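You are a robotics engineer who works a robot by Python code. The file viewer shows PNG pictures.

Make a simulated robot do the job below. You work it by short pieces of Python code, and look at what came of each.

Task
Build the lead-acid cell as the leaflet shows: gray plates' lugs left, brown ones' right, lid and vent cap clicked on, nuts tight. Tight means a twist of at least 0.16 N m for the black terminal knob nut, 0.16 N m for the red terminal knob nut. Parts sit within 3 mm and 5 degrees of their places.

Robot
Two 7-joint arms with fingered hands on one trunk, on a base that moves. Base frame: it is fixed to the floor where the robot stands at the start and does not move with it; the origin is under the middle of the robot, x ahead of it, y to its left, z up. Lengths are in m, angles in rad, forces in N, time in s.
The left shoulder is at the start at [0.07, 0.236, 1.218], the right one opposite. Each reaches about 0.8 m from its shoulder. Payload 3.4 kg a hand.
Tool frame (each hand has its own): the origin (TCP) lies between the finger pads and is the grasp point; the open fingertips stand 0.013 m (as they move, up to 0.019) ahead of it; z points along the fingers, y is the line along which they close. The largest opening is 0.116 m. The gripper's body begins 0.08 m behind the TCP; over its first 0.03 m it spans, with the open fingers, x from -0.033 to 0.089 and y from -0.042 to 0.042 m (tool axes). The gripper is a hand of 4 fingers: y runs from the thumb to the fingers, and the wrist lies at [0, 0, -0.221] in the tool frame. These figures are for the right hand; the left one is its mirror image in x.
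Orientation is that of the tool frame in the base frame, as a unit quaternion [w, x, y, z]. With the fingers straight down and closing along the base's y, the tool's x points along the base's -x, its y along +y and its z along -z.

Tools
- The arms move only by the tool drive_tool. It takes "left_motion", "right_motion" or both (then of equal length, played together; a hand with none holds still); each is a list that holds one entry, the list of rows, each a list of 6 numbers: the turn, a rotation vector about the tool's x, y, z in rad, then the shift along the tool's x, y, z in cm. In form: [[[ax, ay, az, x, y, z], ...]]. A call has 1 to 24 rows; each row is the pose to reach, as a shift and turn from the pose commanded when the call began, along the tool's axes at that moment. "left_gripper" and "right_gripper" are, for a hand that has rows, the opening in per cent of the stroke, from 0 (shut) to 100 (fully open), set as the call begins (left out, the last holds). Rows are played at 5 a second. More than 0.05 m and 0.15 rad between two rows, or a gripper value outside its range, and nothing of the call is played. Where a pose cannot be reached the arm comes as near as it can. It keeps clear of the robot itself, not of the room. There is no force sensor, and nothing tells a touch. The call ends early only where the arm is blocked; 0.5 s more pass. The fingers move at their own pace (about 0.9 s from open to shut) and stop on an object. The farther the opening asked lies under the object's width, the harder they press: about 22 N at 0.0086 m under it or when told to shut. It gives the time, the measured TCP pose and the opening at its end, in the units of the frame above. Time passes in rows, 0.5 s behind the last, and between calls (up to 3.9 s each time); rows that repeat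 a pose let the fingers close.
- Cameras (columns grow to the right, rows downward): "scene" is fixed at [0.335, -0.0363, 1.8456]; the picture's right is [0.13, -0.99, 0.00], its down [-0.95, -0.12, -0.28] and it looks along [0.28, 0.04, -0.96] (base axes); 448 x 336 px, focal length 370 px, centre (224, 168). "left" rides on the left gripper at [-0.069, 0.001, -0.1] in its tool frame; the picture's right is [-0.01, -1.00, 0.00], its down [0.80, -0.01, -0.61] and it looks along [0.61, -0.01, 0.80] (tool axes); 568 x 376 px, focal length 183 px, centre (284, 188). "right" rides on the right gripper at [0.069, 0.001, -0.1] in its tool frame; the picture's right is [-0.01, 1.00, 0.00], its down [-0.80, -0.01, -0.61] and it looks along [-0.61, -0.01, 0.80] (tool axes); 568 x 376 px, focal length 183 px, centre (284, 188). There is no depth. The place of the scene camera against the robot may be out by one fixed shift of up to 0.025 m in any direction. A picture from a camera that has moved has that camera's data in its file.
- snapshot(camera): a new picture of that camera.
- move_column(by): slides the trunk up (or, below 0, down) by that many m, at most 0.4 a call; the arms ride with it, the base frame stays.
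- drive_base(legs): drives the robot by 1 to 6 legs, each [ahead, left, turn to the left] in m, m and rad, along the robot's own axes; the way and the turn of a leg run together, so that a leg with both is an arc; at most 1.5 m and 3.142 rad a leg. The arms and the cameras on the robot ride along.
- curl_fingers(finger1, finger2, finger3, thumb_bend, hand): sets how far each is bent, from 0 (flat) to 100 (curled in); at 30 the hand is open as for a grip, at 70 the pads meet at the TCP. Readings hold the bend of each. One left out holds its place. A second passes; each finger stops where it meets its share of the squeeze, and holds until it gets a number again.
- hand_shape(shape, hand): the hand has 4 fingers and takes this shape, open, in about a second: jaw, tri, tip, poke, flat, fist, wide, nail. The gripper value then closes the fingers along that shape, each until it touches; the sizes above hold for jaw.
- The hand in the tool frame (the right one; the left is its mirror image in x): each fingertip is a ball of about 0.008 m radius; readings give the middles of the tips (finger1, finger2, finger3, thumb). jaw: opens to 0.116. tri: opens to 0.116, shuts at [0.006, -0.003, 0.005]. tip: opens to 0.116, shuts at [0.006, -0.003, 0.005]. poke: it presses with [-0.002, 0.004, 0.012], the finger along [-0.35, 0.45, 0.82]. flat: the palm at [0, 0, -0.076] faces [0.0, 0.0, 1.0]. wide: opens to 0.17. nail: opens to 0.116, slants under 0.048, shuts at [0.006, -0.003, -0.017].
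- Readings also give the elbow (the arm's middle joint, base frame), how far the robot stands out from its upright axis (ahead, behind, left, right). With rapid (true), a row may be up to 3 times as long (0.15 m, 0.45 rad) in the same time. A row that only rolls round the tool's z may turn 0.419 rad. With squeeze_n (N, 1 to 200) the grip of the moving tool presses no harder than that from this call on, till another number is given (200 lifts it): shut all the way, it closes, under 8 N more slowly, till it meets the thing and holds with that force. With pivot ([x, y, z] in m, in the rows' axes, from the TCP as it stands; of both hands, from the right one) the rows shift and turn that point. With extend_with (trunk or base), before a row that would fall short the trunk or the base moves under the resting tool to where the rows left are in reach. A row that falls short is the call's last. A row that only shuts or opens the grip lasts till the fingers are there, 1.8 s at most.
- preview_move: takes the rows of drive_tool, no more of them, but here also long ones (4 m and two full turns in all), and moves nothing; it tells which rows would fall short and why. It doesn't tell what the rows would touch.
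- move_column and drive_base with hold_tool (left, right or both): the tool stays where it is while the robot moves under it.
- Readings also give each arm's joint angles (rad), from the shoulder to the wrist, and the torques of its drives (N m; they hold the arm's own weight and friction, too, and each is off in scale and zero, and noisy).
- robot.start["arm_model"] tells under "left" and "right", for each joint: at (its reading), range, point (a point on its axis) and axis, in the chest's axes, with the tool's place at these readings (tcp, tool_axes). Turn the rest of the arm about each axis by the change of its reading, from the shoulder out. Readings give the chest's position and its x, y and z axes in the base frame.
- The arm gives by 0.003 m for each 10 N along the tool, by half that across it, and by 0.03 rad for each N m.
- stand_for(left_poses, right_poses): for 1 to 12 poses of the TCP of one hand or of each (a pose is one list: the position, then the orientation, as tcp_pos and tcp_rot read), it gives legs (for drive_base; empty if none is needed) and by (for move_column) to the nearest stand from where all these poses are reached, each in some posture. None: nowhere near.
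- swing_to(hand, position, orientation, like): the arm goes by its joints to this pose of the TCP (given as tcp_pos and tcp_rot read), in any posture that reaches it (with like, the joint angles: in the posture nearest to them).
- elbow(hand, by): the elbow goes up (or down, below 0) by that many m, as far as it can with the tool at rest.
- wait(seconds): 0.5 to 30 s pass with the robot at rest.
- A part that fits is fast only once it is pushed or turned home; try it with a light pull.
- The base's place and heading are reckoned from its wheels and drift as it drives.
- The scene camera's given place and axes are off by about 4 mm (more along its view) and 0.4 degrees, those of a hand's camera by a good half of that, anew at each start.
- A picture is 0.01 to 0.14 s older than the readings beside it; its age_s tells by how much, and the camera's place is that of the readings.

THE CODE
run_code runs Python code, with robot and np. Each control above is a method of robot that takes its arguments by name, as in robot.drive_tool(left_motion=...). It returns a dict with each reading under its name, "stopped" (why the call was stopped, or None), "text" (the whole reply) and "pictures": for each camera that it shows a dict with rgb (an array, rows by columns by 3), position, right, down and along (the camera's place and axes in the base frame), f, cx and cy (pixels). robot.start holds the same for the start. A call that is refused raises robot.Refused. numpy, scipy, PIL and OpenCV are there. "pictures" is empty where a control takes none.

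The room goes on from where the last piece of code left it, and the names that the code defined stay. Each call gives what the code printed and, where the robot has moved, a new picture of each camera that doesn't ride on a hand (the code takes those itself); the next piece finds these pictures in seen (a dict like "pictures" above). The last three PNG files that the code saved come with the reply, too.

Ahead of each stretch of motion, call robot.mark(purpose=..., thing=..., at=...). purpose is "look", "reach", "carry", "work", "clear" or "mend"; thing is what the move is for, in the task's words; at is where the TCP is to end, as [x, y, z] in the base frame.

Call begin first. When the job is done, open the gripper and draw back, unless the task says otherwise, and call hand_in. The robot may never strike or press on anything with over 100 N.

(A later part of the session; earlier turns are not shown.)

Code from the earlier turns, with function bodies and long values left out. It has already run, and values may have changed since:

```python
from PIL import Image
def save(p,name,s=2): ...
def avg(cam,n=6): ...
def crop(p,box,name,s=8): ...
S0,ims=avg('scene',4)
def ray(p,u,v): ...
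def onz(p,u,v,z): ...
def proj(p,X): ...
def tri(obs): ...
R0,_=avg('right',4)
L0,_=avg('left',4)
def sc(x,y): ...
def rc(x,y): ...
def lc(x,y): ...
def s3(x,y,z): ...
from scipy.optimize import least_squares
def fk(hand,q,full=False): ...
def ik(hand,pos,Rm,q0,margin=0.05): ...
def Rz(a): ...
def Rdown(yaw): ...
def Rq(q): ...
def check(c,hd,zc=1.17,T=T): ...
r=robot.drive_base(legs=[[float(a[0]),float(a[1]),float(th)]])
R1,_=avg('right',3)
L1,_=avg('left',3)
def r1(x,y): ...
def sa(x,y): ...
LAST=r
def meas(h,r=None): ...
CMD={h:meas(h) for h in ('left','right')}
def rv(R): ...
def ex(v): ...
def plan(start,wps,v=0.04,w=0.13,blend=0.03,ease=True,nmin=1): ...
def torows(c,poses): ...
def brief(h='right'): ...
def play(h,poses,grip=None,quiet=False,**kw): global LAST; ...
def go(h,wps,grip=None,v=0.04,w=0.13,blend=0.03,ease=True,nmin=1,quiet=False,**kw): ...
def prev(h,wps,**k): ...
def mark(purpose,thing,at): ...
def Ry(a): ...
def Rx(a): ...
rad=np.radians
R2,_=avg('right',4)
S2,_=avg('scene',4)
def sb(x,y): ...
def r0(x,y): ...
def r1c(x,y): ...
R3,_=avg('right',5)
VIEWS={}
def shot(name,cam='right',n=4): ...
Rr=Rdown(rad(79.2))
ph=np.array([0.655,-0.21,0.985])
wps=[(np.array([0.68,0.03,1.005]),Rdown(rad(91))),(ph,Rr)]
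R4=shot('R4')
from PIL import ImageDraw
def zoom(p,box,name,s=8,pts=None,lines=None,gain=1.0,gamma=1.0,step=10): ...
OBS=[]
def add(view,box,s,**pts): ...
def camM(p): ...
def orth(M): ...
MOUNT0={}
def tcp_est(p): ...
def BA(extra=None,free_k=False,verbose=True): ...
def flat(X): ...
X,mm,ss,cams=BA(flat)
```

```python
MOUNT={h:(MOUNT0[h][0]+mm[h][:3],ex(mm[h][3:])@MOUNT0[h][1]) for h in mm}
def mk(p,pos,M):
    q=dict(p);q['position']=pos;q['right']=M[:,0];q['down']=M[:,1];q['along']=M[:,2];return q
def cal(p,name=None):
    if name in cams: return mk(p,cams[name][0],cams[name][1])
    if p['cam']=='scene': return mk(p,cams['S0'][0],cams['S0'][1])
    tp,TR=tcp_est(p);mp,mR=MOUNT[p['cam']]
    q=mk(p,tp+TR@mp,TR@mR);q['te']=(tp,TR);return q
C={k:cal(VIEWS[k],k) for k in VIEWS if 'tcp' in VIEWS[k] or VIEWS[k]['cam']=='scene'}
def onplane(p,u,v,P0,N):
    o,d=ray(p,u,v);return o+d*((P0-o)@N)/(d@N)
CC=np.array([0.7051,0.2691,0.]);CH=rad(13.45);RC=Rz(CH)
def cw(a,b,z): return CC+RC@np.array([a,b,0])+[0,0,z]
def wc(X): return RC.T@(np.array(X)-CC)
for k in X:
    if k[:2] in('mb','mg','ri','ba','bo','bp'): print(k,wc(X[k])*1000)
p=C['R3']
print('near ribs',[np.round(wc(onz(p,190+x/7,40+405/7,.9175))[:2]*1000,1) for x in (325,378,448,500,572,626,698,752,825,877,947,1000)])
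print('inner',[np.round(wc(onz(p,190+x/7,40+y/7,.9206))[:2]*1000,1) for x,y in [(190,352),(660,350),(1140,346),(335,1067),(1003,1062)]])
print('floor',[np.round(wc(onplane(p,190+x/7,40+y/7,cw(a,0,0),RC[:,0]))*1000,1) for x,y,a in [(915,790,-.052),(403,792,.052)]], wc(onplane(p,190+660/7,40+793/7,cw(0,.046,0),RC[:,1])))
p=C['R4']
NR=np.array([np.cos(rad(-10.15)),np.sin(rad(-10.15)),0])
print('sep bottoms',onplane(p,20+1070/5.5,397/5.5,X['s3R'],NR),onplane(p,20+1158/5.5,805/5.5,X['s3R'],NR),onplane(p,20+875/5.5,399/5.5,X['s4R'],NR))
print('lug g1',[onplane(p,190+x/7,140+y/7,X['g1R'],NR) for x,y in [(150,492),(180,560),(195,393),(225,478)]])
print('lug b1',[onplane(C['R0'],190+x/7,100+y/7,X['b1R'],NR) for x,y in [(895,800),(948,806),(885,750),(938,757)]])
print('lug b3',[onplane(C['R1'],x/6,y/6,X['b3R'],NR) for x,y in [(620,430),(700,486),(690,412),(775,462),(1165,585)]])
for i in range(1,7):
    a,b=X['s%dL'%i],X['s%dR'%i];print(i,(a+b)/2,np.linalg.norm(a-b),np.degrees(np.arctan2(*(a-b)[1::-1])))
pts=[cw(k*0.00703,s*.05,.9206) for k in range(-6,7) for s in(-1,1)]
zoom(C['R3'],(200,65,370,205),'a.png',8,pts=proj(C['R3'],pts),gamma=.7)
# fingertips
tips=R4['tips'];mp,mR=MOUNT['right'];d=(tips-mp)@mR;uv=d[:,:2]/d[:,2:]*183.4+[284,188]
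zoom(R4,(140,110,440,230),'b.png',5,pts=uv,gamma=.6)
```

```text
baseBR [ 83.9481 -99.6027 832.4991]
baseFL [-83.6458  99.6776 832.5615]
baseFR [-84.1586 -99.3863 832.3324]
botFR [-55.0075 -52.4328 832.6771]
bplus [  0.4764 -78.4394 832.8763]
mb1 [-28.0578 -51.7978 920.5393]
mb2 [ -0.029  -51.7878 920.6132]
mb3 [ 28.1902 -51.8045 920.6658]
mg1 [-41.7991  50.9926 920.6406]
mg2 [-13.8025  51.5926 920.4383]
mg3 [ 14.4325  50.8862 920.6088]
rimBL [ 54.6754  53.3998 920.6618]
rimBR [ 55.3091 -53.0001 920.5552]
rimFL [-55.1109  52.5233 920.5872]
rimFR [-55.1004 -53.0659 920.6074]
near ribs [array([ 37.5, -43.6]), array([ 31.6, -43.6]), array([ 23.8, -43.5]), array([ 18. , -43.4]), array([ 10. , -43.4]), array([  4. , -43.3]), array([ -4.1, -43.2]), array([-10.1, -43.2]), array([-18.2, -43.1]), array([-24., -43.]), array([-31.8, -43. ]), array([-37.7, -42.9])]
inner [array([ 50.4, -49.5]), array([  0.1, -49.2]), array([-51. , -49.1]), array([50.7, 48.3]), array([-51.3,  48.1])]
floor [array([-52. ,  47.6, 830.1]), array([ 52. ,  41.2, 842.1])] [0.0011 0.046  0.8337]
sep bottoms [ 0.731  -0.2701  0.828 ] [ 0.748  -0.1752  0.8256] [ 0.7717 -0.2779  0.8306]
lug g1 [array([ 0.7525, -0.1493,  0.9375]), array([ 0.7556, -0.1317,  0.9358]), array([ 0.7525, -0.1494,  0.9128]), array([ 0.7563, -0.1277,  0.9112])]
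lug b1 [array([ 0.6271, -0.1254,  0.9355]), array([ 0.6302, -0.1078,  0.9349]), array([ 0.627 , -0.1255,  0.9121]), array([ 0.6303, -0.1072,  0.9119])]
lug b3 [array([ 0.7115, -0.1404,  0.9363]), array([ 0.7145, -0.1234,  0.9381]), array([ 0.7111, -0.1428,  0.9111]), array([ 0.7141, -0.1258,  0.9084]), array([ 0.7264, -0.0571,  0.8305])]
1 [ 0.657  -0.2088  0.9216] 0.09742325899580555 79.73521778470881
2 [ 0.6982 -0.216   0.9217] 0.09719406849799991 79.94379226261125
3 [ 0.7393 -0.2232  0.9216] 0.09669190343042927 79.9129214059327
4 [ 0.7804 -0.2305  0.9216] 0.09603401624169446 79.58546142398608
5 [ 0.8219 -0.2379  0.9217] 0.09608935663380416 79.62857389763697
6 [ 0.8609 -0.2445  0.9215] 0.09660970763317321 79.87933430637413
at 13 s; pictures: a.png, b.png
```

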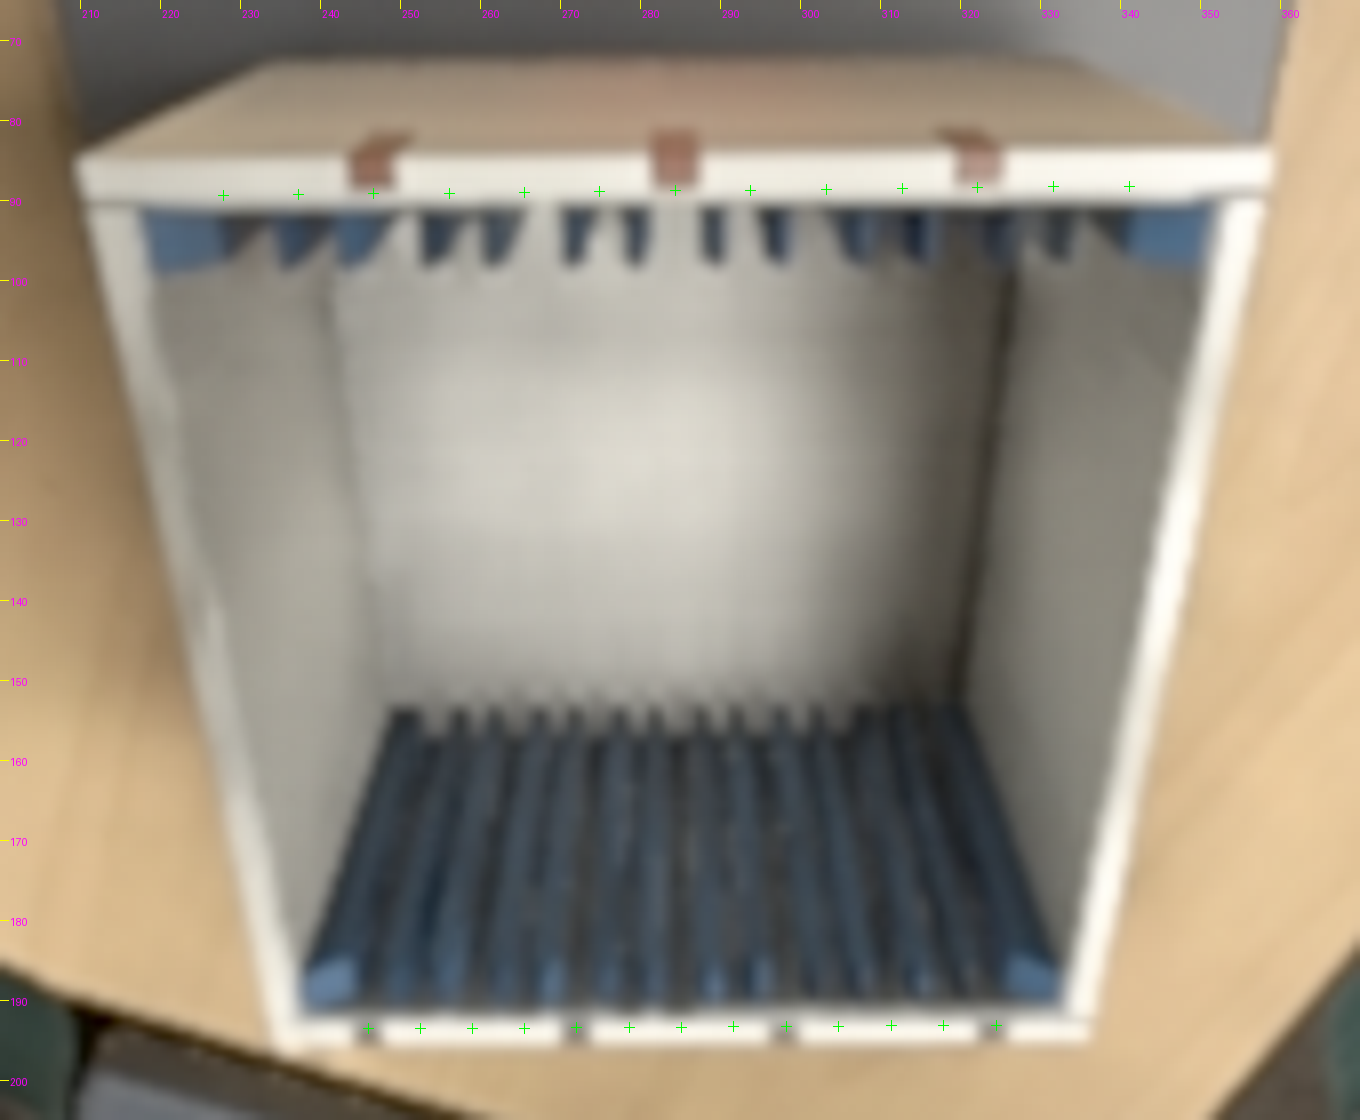

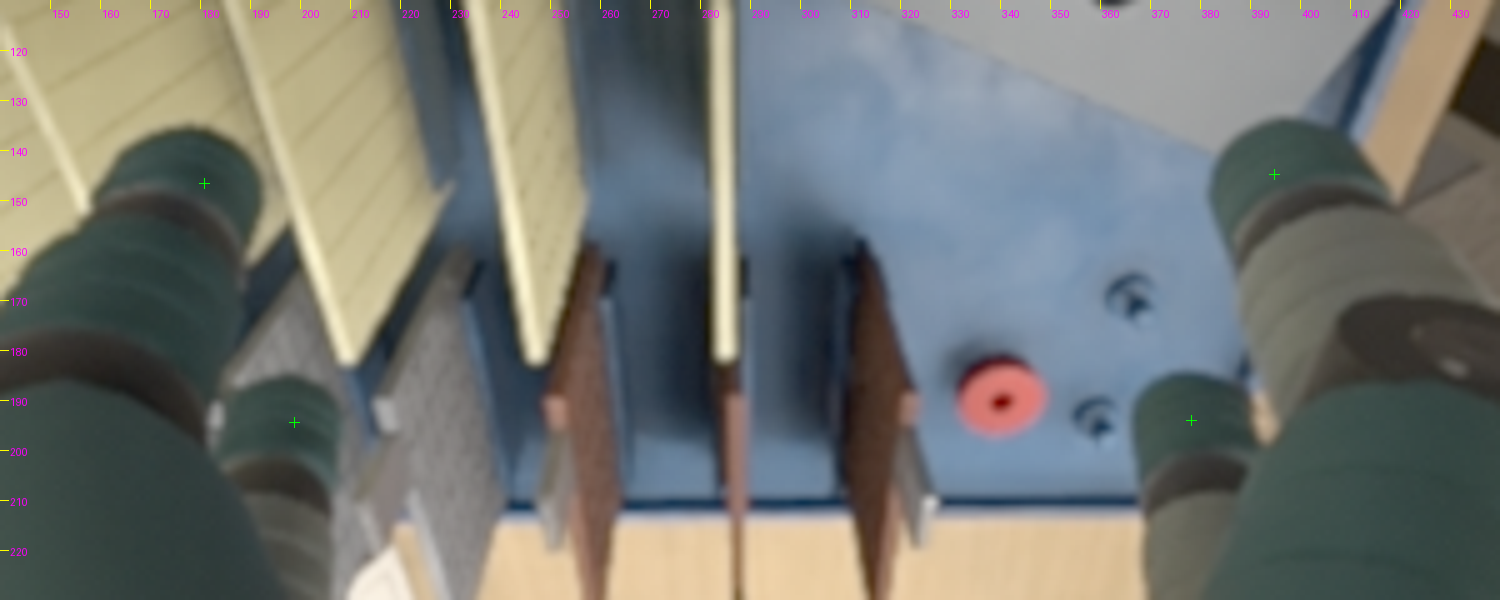

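```python
def pose_now(h='right',cam=None):
    p=cal(shot('tmp',h,3));return p
def err_of(p,h='right'):
    tp,TR=p['te'];return tp-CMD[h][0],rv(TR@CMD[h][1].T)
Rr=Rdown(rad(79.8))
SEP=[(X['s%dL'%i]+X['s%dR'%i])/2 for i in range(1,7)]
e=np.array([-0.0007,-0.0007,0.0022])
g=SEP[0]+[0,0,-0.002]
mark('reach','the first separator',g)
go('right',[(g-e,Rr)],grip=20,v=0.018)
p=pose_now();print(err_of(p),p['te'][0]-g,LAST['right_fingertips'])
save(p,'a.png',2.5)
```

```text
right t 15.1 pos [ 0.6568 -0.2088  0.9178] err mm [-0.9 -0.7  0.4] rot err deg [ 0.01  0.16 -0.19] gap 0.0225 q [1.415, 2.035, -1.724, 2.154, -1.674, 1.29, 0.817] chestz 1.2169 stopped None
(array([-0.0005, -0.0004,  0.0005]), array([ 0.001 ,  0.003 , -0.0047])) [ 0.0002  0.0003 -0.0017] [[0.019, 0.0199, 0.0048], [-0.0193, 0.0199, 0.0053], [-0.0192, -0.0203, 0.0048], [0.0196, -0.0197, 0.0052]]
at 15 s; pictures: scene, a.png
```

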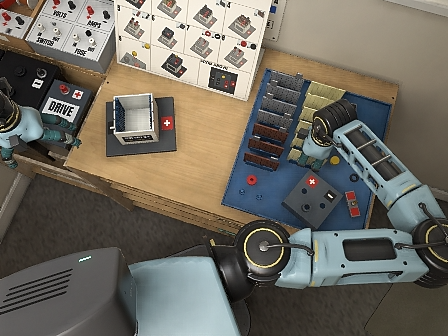

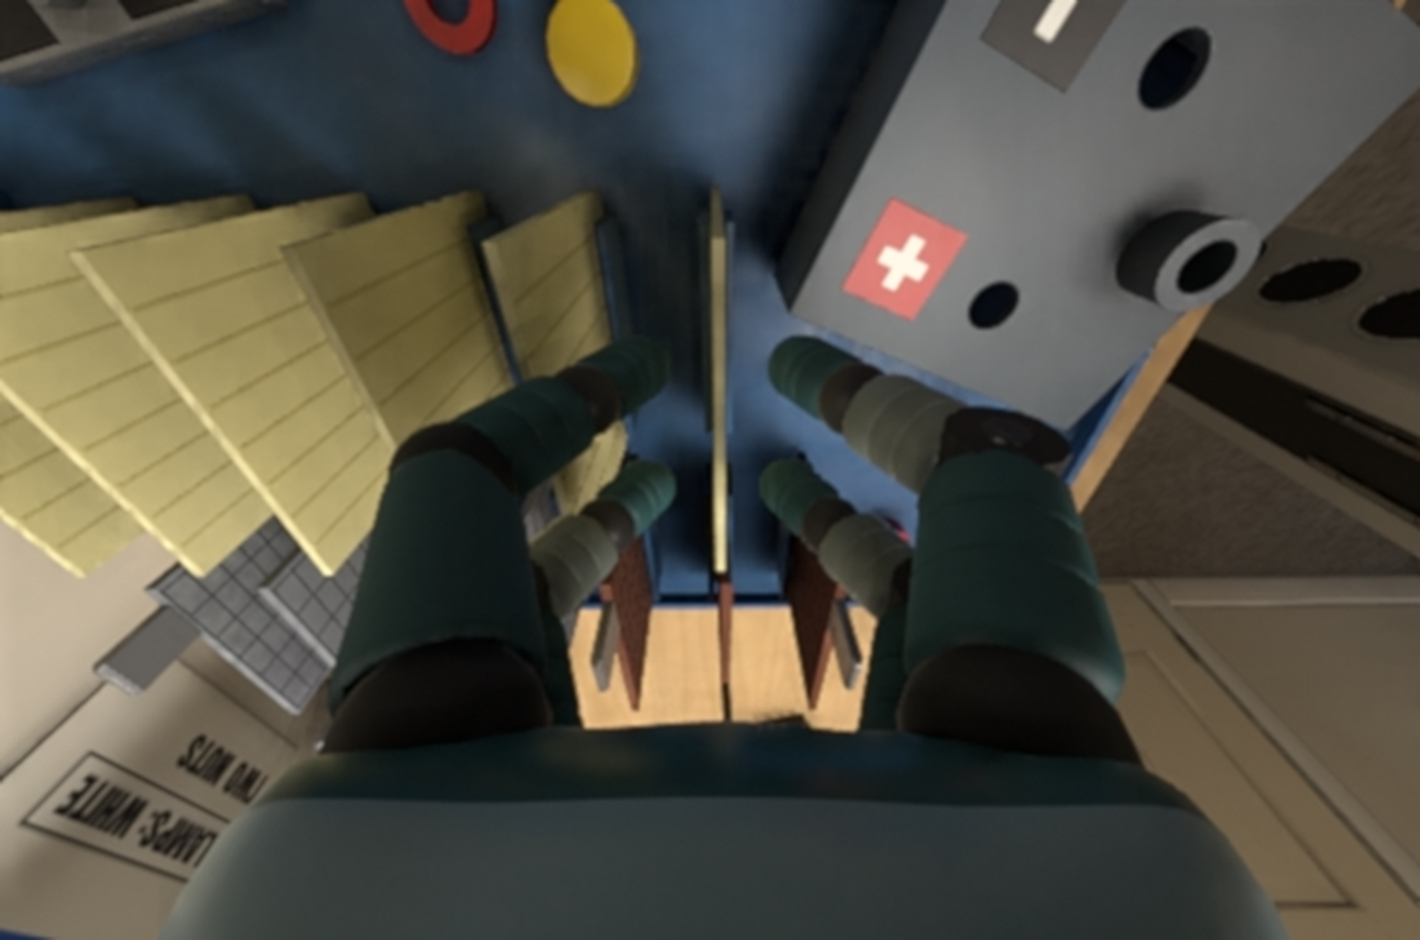

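```python
def grip(h,val,**kw):
    return play(h,[CMD[h]],grip=val,**kw)
VIEWS['R5']=dict(VIEWS['tmp'])
mark('work','grip the first separator',g)
grip('right',0)
print(LAST['right_fingertips'])
pg=pose_now();save(pg,'a.png',2.5)
up=CMD['right'][0]+[0,0,0.118]
mark('carry','the first separator',up)
go('right',[(CMD['right'][0]+[0,0,0.025],Rr,0.015),(up,Rr)],v=0.035,blend=0)
p=pose_now();print(err_of(p),LAST['right_fingertips']);save(p,'b.png',2.5)
Lp=cal(shot('tmpL','left'));save(Lp,'c.png',2.5)
```

```text
right t 16.5 pos [ 0.6567 -0.2088  0.9176] err mm [-1.  -0.7  0.2] rot err deg [ 0.01  0.16 -0.19] gap 0.0 q [1.415, 2.035, -1.724, 2.154, -1.674, 1.29, 0.817] chestz 1.2169 stopped None
[[0.0188, 0.006, 0.0037], [-0.0192, 0.0061, 0.0038], [-0.0182, -0.0057, 0.0038], [0.0186, -0.0062, 0.0039]]
right t 18.5 pos [ 0.6569 -0.2075  1.0354] err mm [-0.8  0.6 -0. ] rot err deg [ 0.09  0.07 -0.19] gap 0.0 q [1.522, 2.082, -1.398, 2.187, -1.475, 1.663, 0.799] chestz 1.2172 stopped None
(array([-0.0008,  0.0003,  0.0008]), array([ 0.0017,  0.0016, -0.004 ])) [[0.0188, 0.006, 0.0037], [-0.0192, 0.0061, 0.0038], [-0.0182, -0.0057, 0.0038], [0.0186, -0.0062, 0.0039]]
at 18 s; pictures: scene, a.png, b.png, c.png
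```

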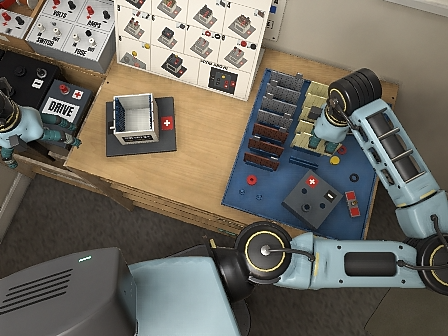

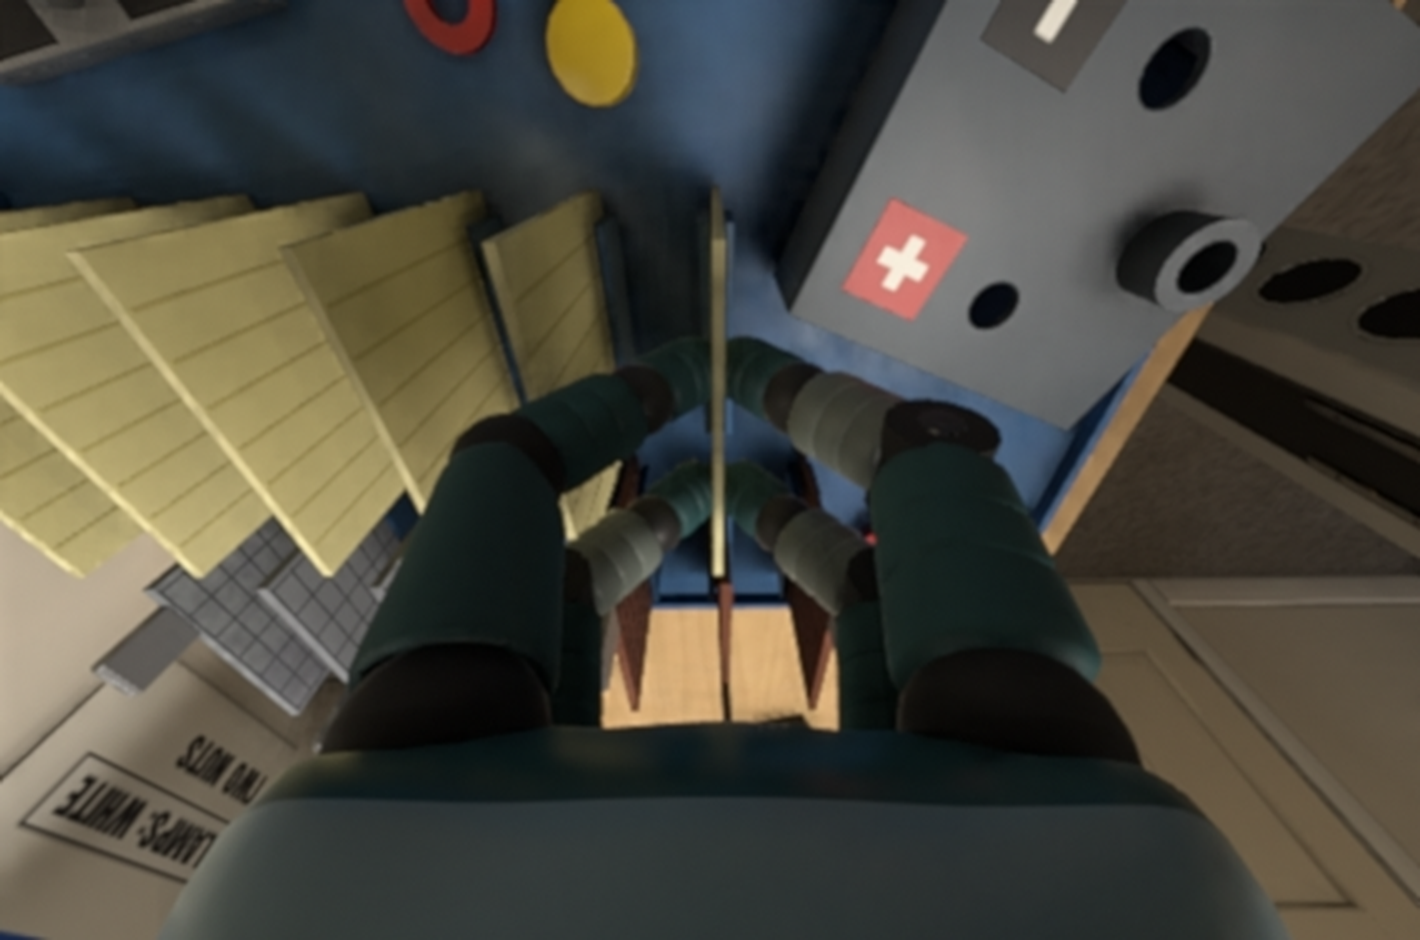

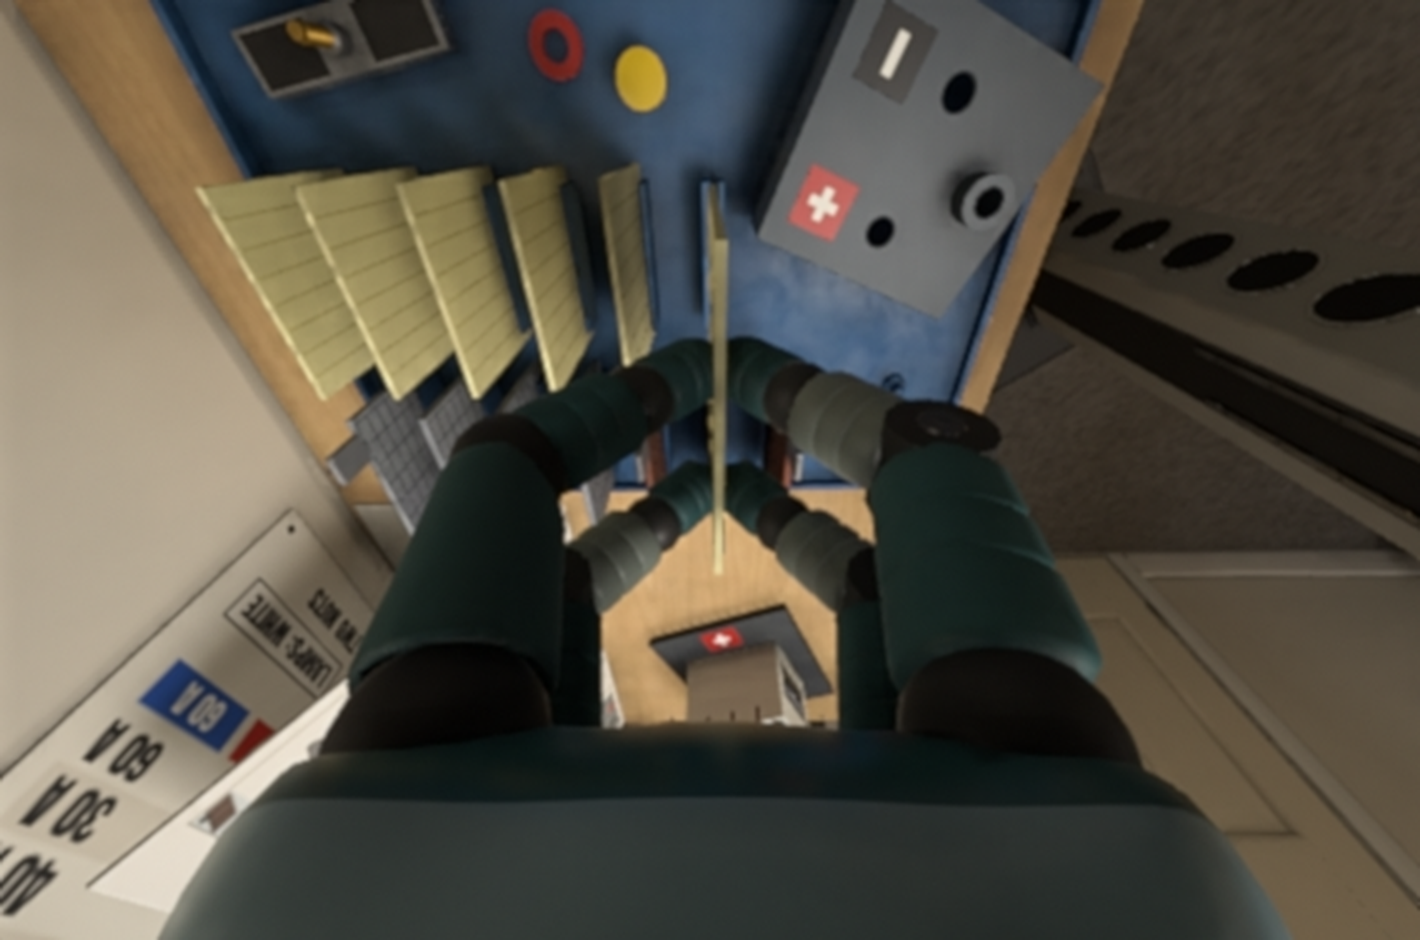

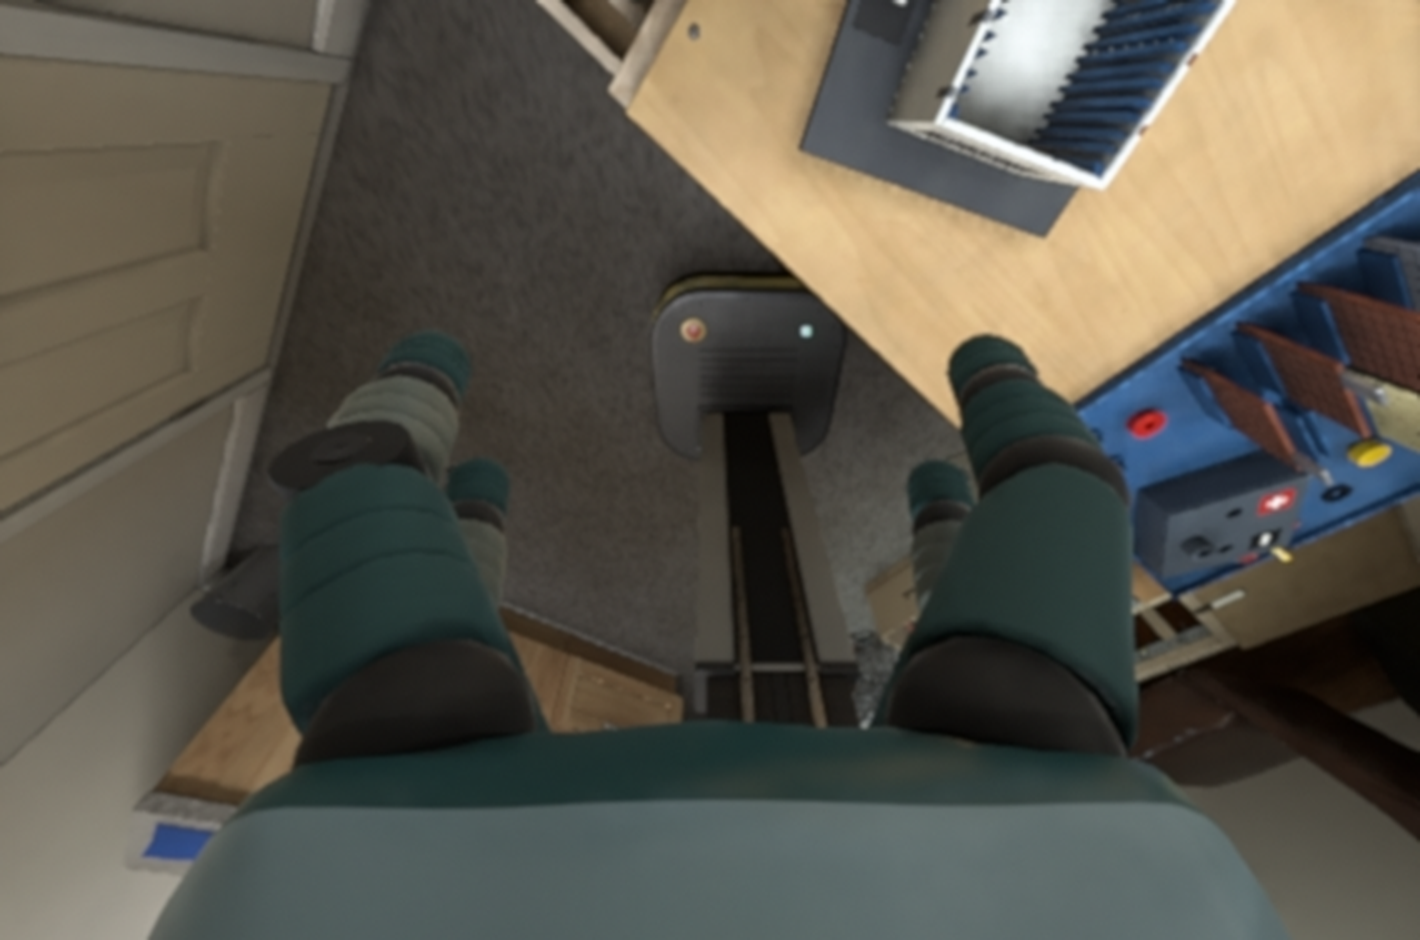

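```python
def tproj(Xt,h='right'):
    mp,mR=MOUNT[h];d=(np.array(Xt)-mp)@mR;return d[...,:2]/d[...,2:]*183.4+[284,188]
def tray_(u,v,h='right'):
    mp,mR=MOUNT[h];return mp,mR@np.array([(u-284)/183.4,(v-188)/183.4,1])
def ton(u,v,axis,val,h='right'):
    o,d=tray_(u,v,h);return o+d*(val-o[axis])/d[axis]
W=0.096
cor=np.array([[sx*W/2,sy*0.0015,z] for sx in(1,-1) for z in(-0.0035,0.0915) for sy in(-1,1)])
print(tproj(cor))
def strip(ps,box,name,s=10,pts=None,gamma=0.7):
    ims=[]
    for i,p in enumerate(ps):
        zoom(p,box,'_t.png',s,pts=None if pts is None else pts[i],gamma=gamma,step=5);ims.append(Image.open('_t.png').copy())
    o=Image.new('RGB',(sum(i.width for i in ims),ims[0].height));x=0
    for i in ims:o.paste(i,(x,0));x+=i.width
    o.save(name)
strip([cal(VIEWS['R5']),pg,p],(270,65,305,125),'a.png',14,pts=[tproj(cor)]*3)
strip([cal(VIEWS['R5']),pg,p],(270,160,305,240),'b.png',12,pts=[tproj(cor)]*3)
```

```text
[[284.8128  97.5264]
 [291.0701  97.4801]
 [285.1986  74.7546]
 [288.564   74.7252]
 [285.4723 229.3713]
 [289.2381 229.3722]
 [285.5321 167.6398]
 [288.0142 167.6315]]
at 18 s; pictures: a.png, _t.png, b.png
```

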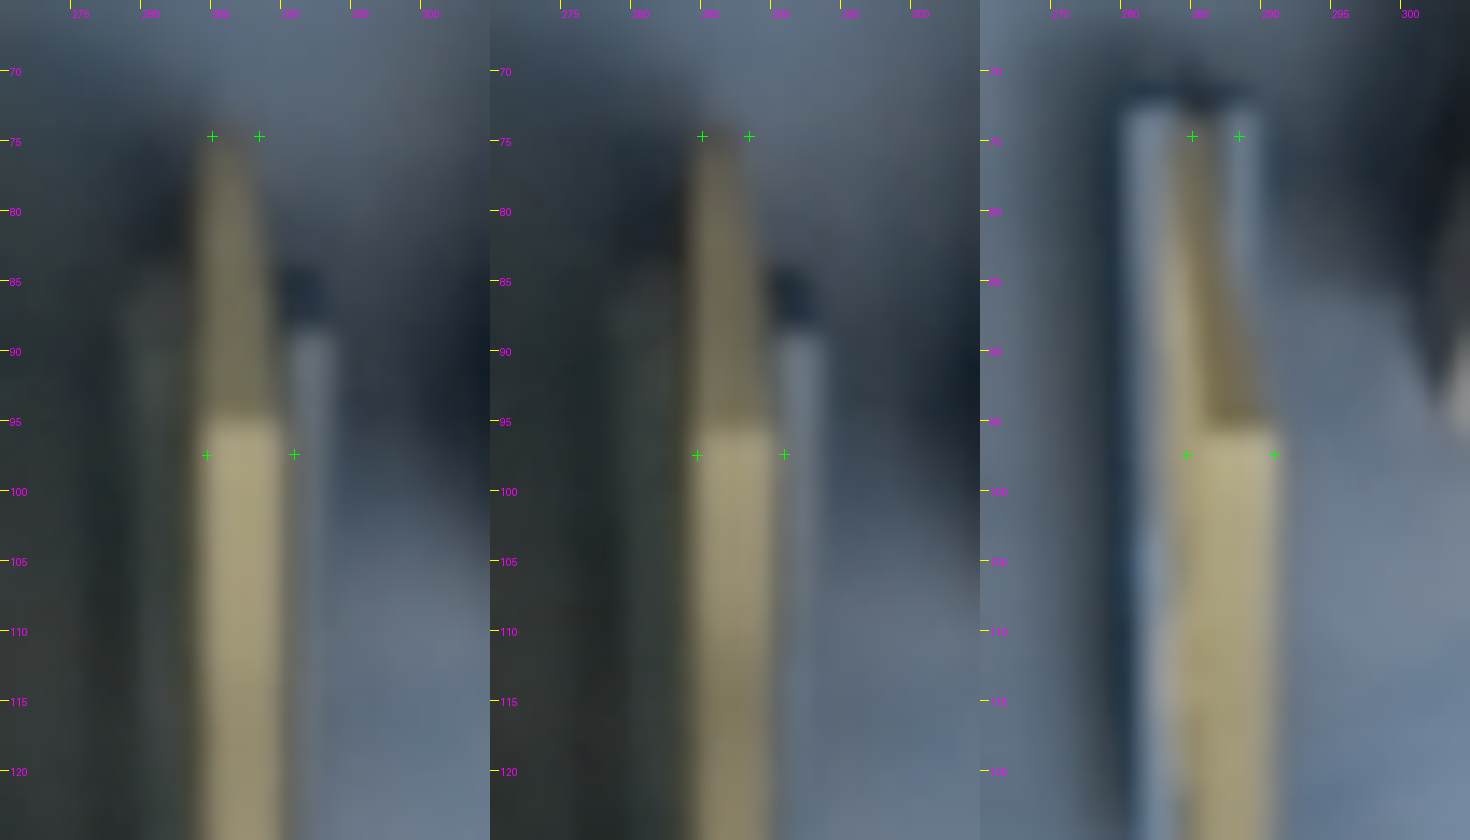

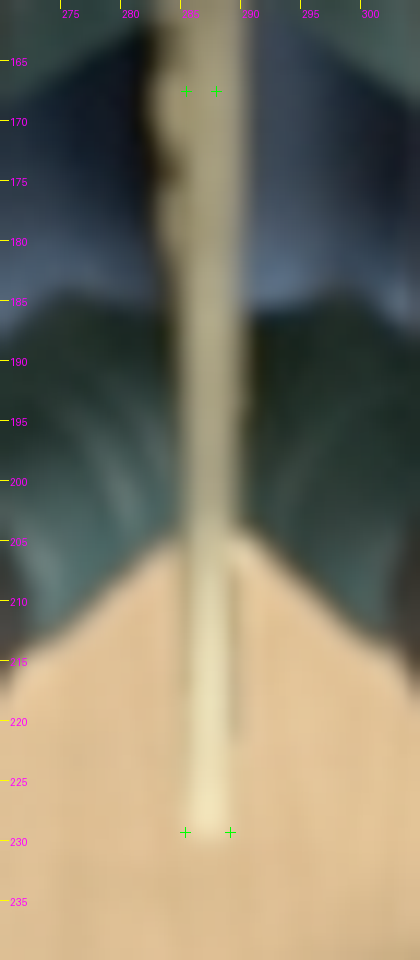

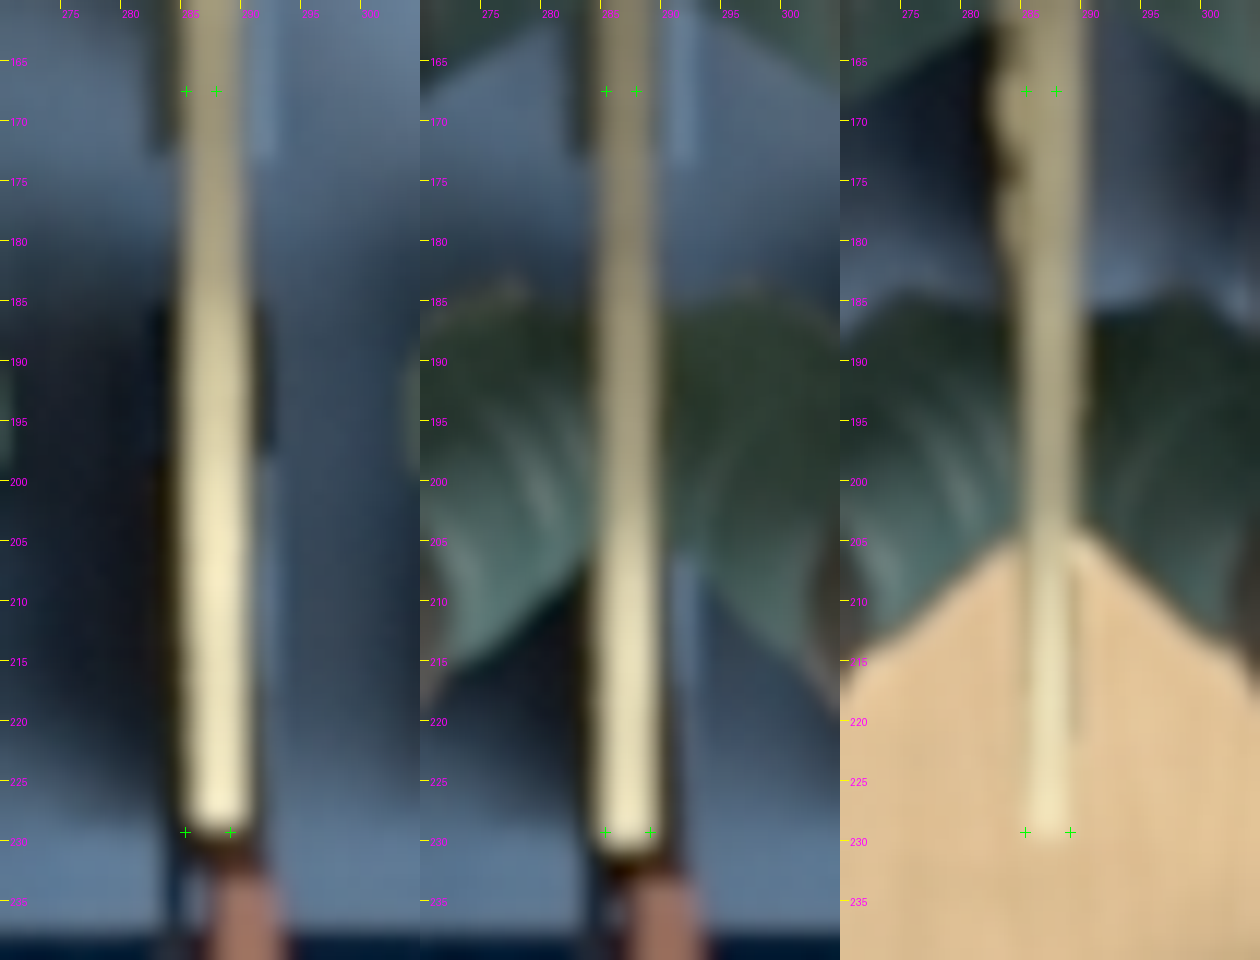

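```python
def fitplate(nt,ft,nb,W=0.0965,H=0.095,z0=-0.004):
    P=np.array([[W/2,0,0],[-W/2,0,0],[W/2,0,H]])
    ob=np.array([nt,ft,nb])
    def f(x): return np.r_[((tproj(x[:3]+P@ex(x[3:]).T)-ob)/[[.25,.25],[.25,.3],[.3,.5]]).ravel(),(x[2]-z0)/0.002,x[4]/0.01]
    s=least_squares(f,[0,0,z0,0,0,0],x_scale=1e-3);x=s.x
    print('plate top mm',np.round(x[:3]*1000,2),'rot deg',np.round(np.degrees(x[3:]),2),'bottom',np.round(1000*(x[:3]+ex(x[3:])@[0,0,H]),2),'res',np.round(s.fun,1))
    return x[:3],ex(x[3:])
HP=fitplate((288.6,95.7),(287.2,230.5),(285.2,74.0))
def tcp_for(HP,a,zbot,H,flip=False,b=0.0):
    Rt=Rdown(CH+np.pi/2+(np.pi if flip else 0))
    R=Rt@HP[1].T
    return cw(a,b,zbot+H)-R@HP[0],R
ERRC=np.array([-0.0015,0.0002,-0.0012]);ERRR=np.radians([-0.15,0.2,-0.1])
def comp(T,ep,er): return T[0]-ep,ex(-er)@T[1]
T=comp(tcp_for(HP,0.035,0.9206+0.005,0.095),ERRC,ERRR)
mid=CMD['right'][0]+[0.01,0.05,0.012]
mark('carry','the first separator',T[0])
go('right',[(mid,Rdown(rad(82))),(T[0]+[0,0,0.03],T[1]),(T[0],T[1],0.012)],blend=0.018)
p=pose_now();print(err_of(p));save(p,'a.png',2.5)
def show_entry(p,HP,a,H=0.095,W=0.0965,t=0.003,name='b.png'):
    tp,TR=p['te']
    B=[tp+TR@(HP[0]+HP[1]@np.array([s*W/2,0,H])) for s in(1,-1)]
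    print('bottom corners in case mm',[np.round(wc(b)*1000,1) for b in B])
    zoom(p,(245,50,330,125),name,16,gamma=0.7,step=5)
show_entry(p,HP,0.035)
```

```text
plate top mm [ 0.76  0.08 -4.88] rot deg [ 1.08 -0.18  0.26] bottom [ 0.47 -1.71 90.1 ] res [ 0.   0.   0.  -0.1 -0.  -0.1 -0.4 -0.3]
right t 22.7 pos [0.7396 0.2782 1.0157] err mm [-0.9  0.4 -1.2] rot err deg [-0.09  0.21 -0.16] gap 0.0 q [1.531, 0.309, -1.431, 1.098, -1.649, 1.676, 1.047] chestz 1.2209 stopped None
(array([-0.0005,  0.0006, -0.0003]), array([-0.0009,  0.0037, -0.0025]))
bottom corners in case mm [array([ 36. , -47.9, 926.4]), array([ 36.1,  48.6, 926.6])]
at 23 s; pictures: scene, a.png, b.png
```

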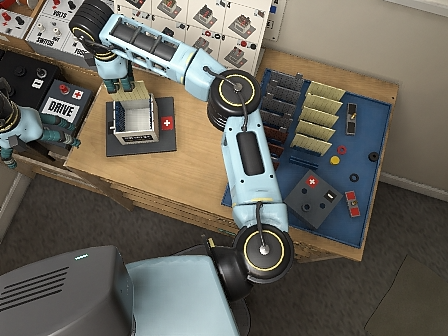

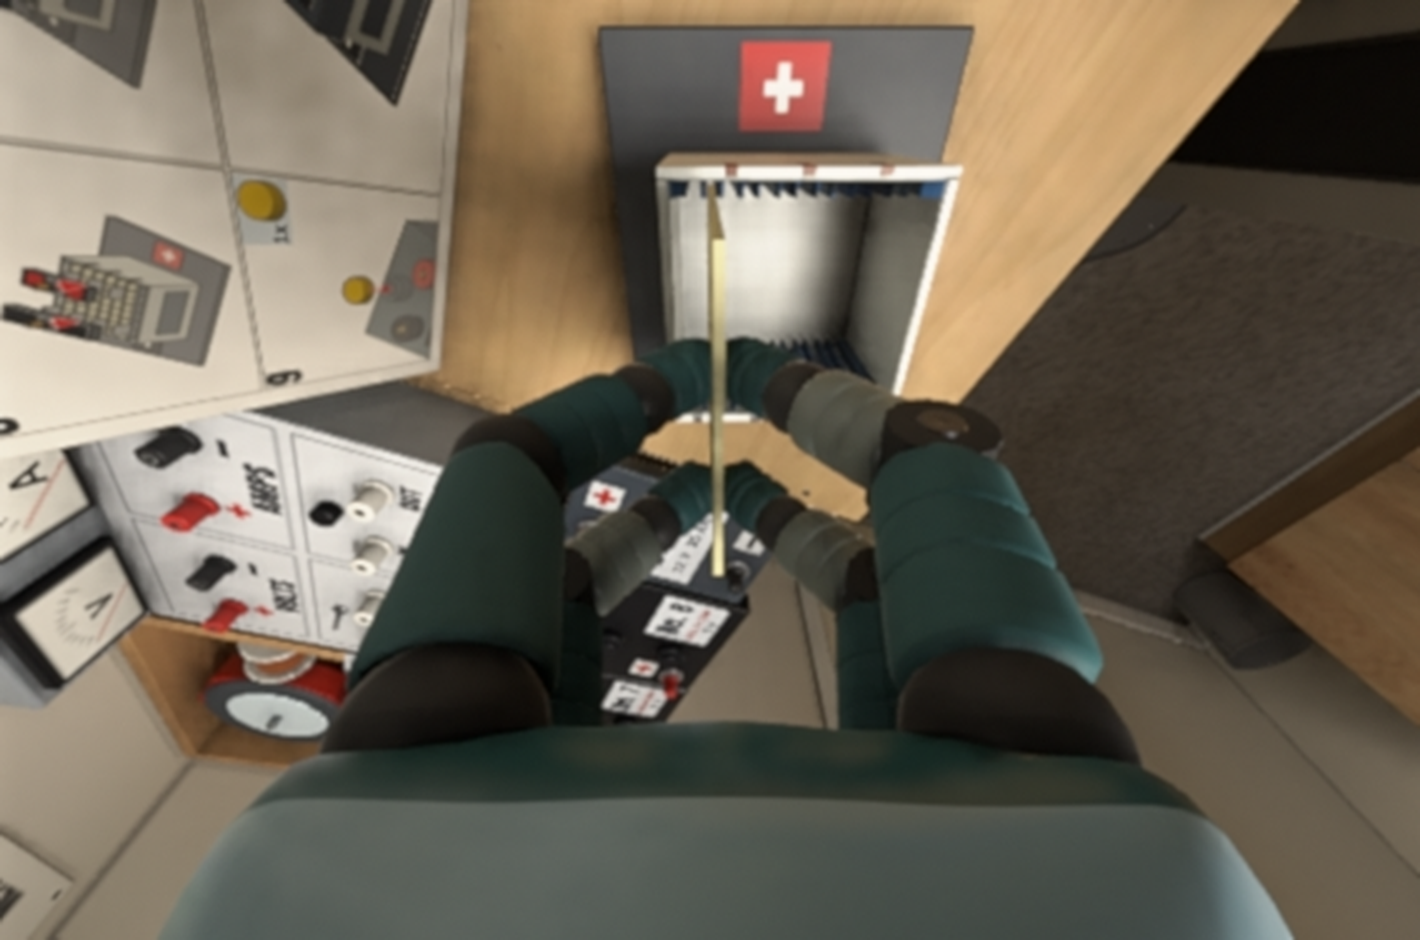

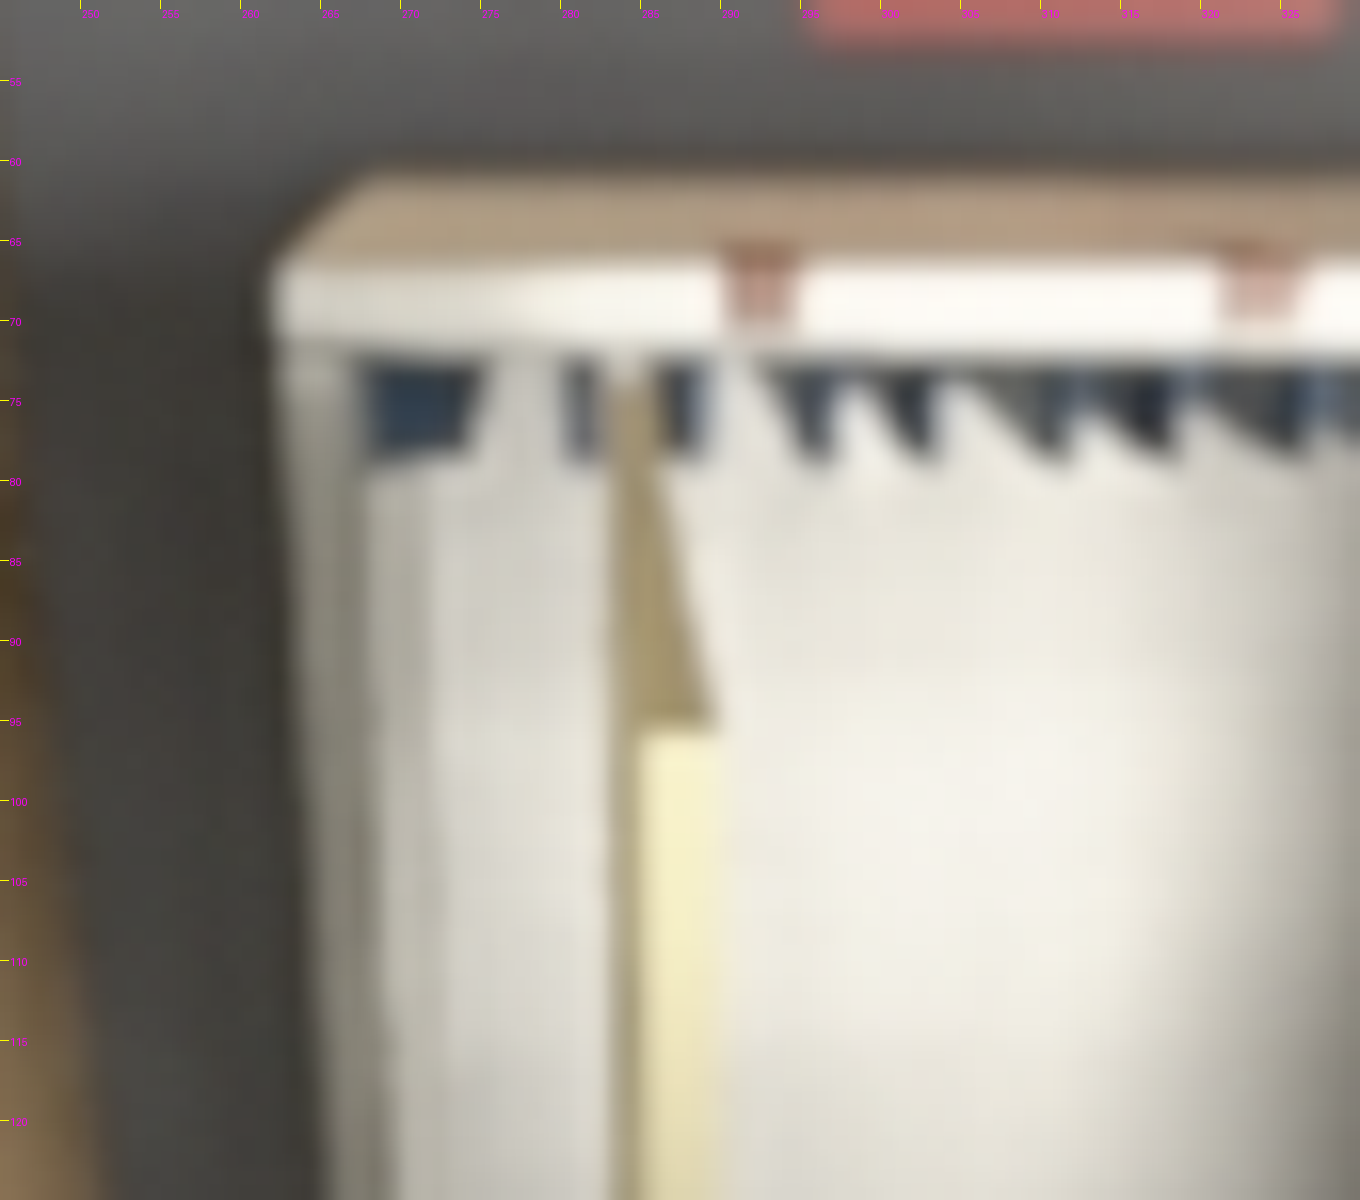

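```python
T1=(CMD['right'][0]+[0,0,-0.018],CMD['right'][1])
mark('carry','the first separator',T1[0])
go('right',[T1],v=0.007)
p=pose_now();print(err_of(p));show_entry(p,HP,0.035,name='a.png');zoom(p,(230,130,350,240),'b.png',9,gamma=.7)
```

```text
right t 24.2 pos [0.7404 0.2777 0.9987] err mm [-0.1 -0.1 -0.2] rot err deg [-0.18  0.28 -0.16] gap 0.0 q [1.503, 0.311, -1.443, 1.094, -1.663, 1.644, 1.042] chestz 1.2209 stopped None
(array([0.0001, 0.0004, 0.0002]), array([-0.0015,  0.0047, -0.0021]))
bottom corners in case mm [array([ 36.5, -48.3, 908.9]), array([ 36.6,  48.2, 909. ])]
at 24 s; pictures: scene, a.png, b.png
```

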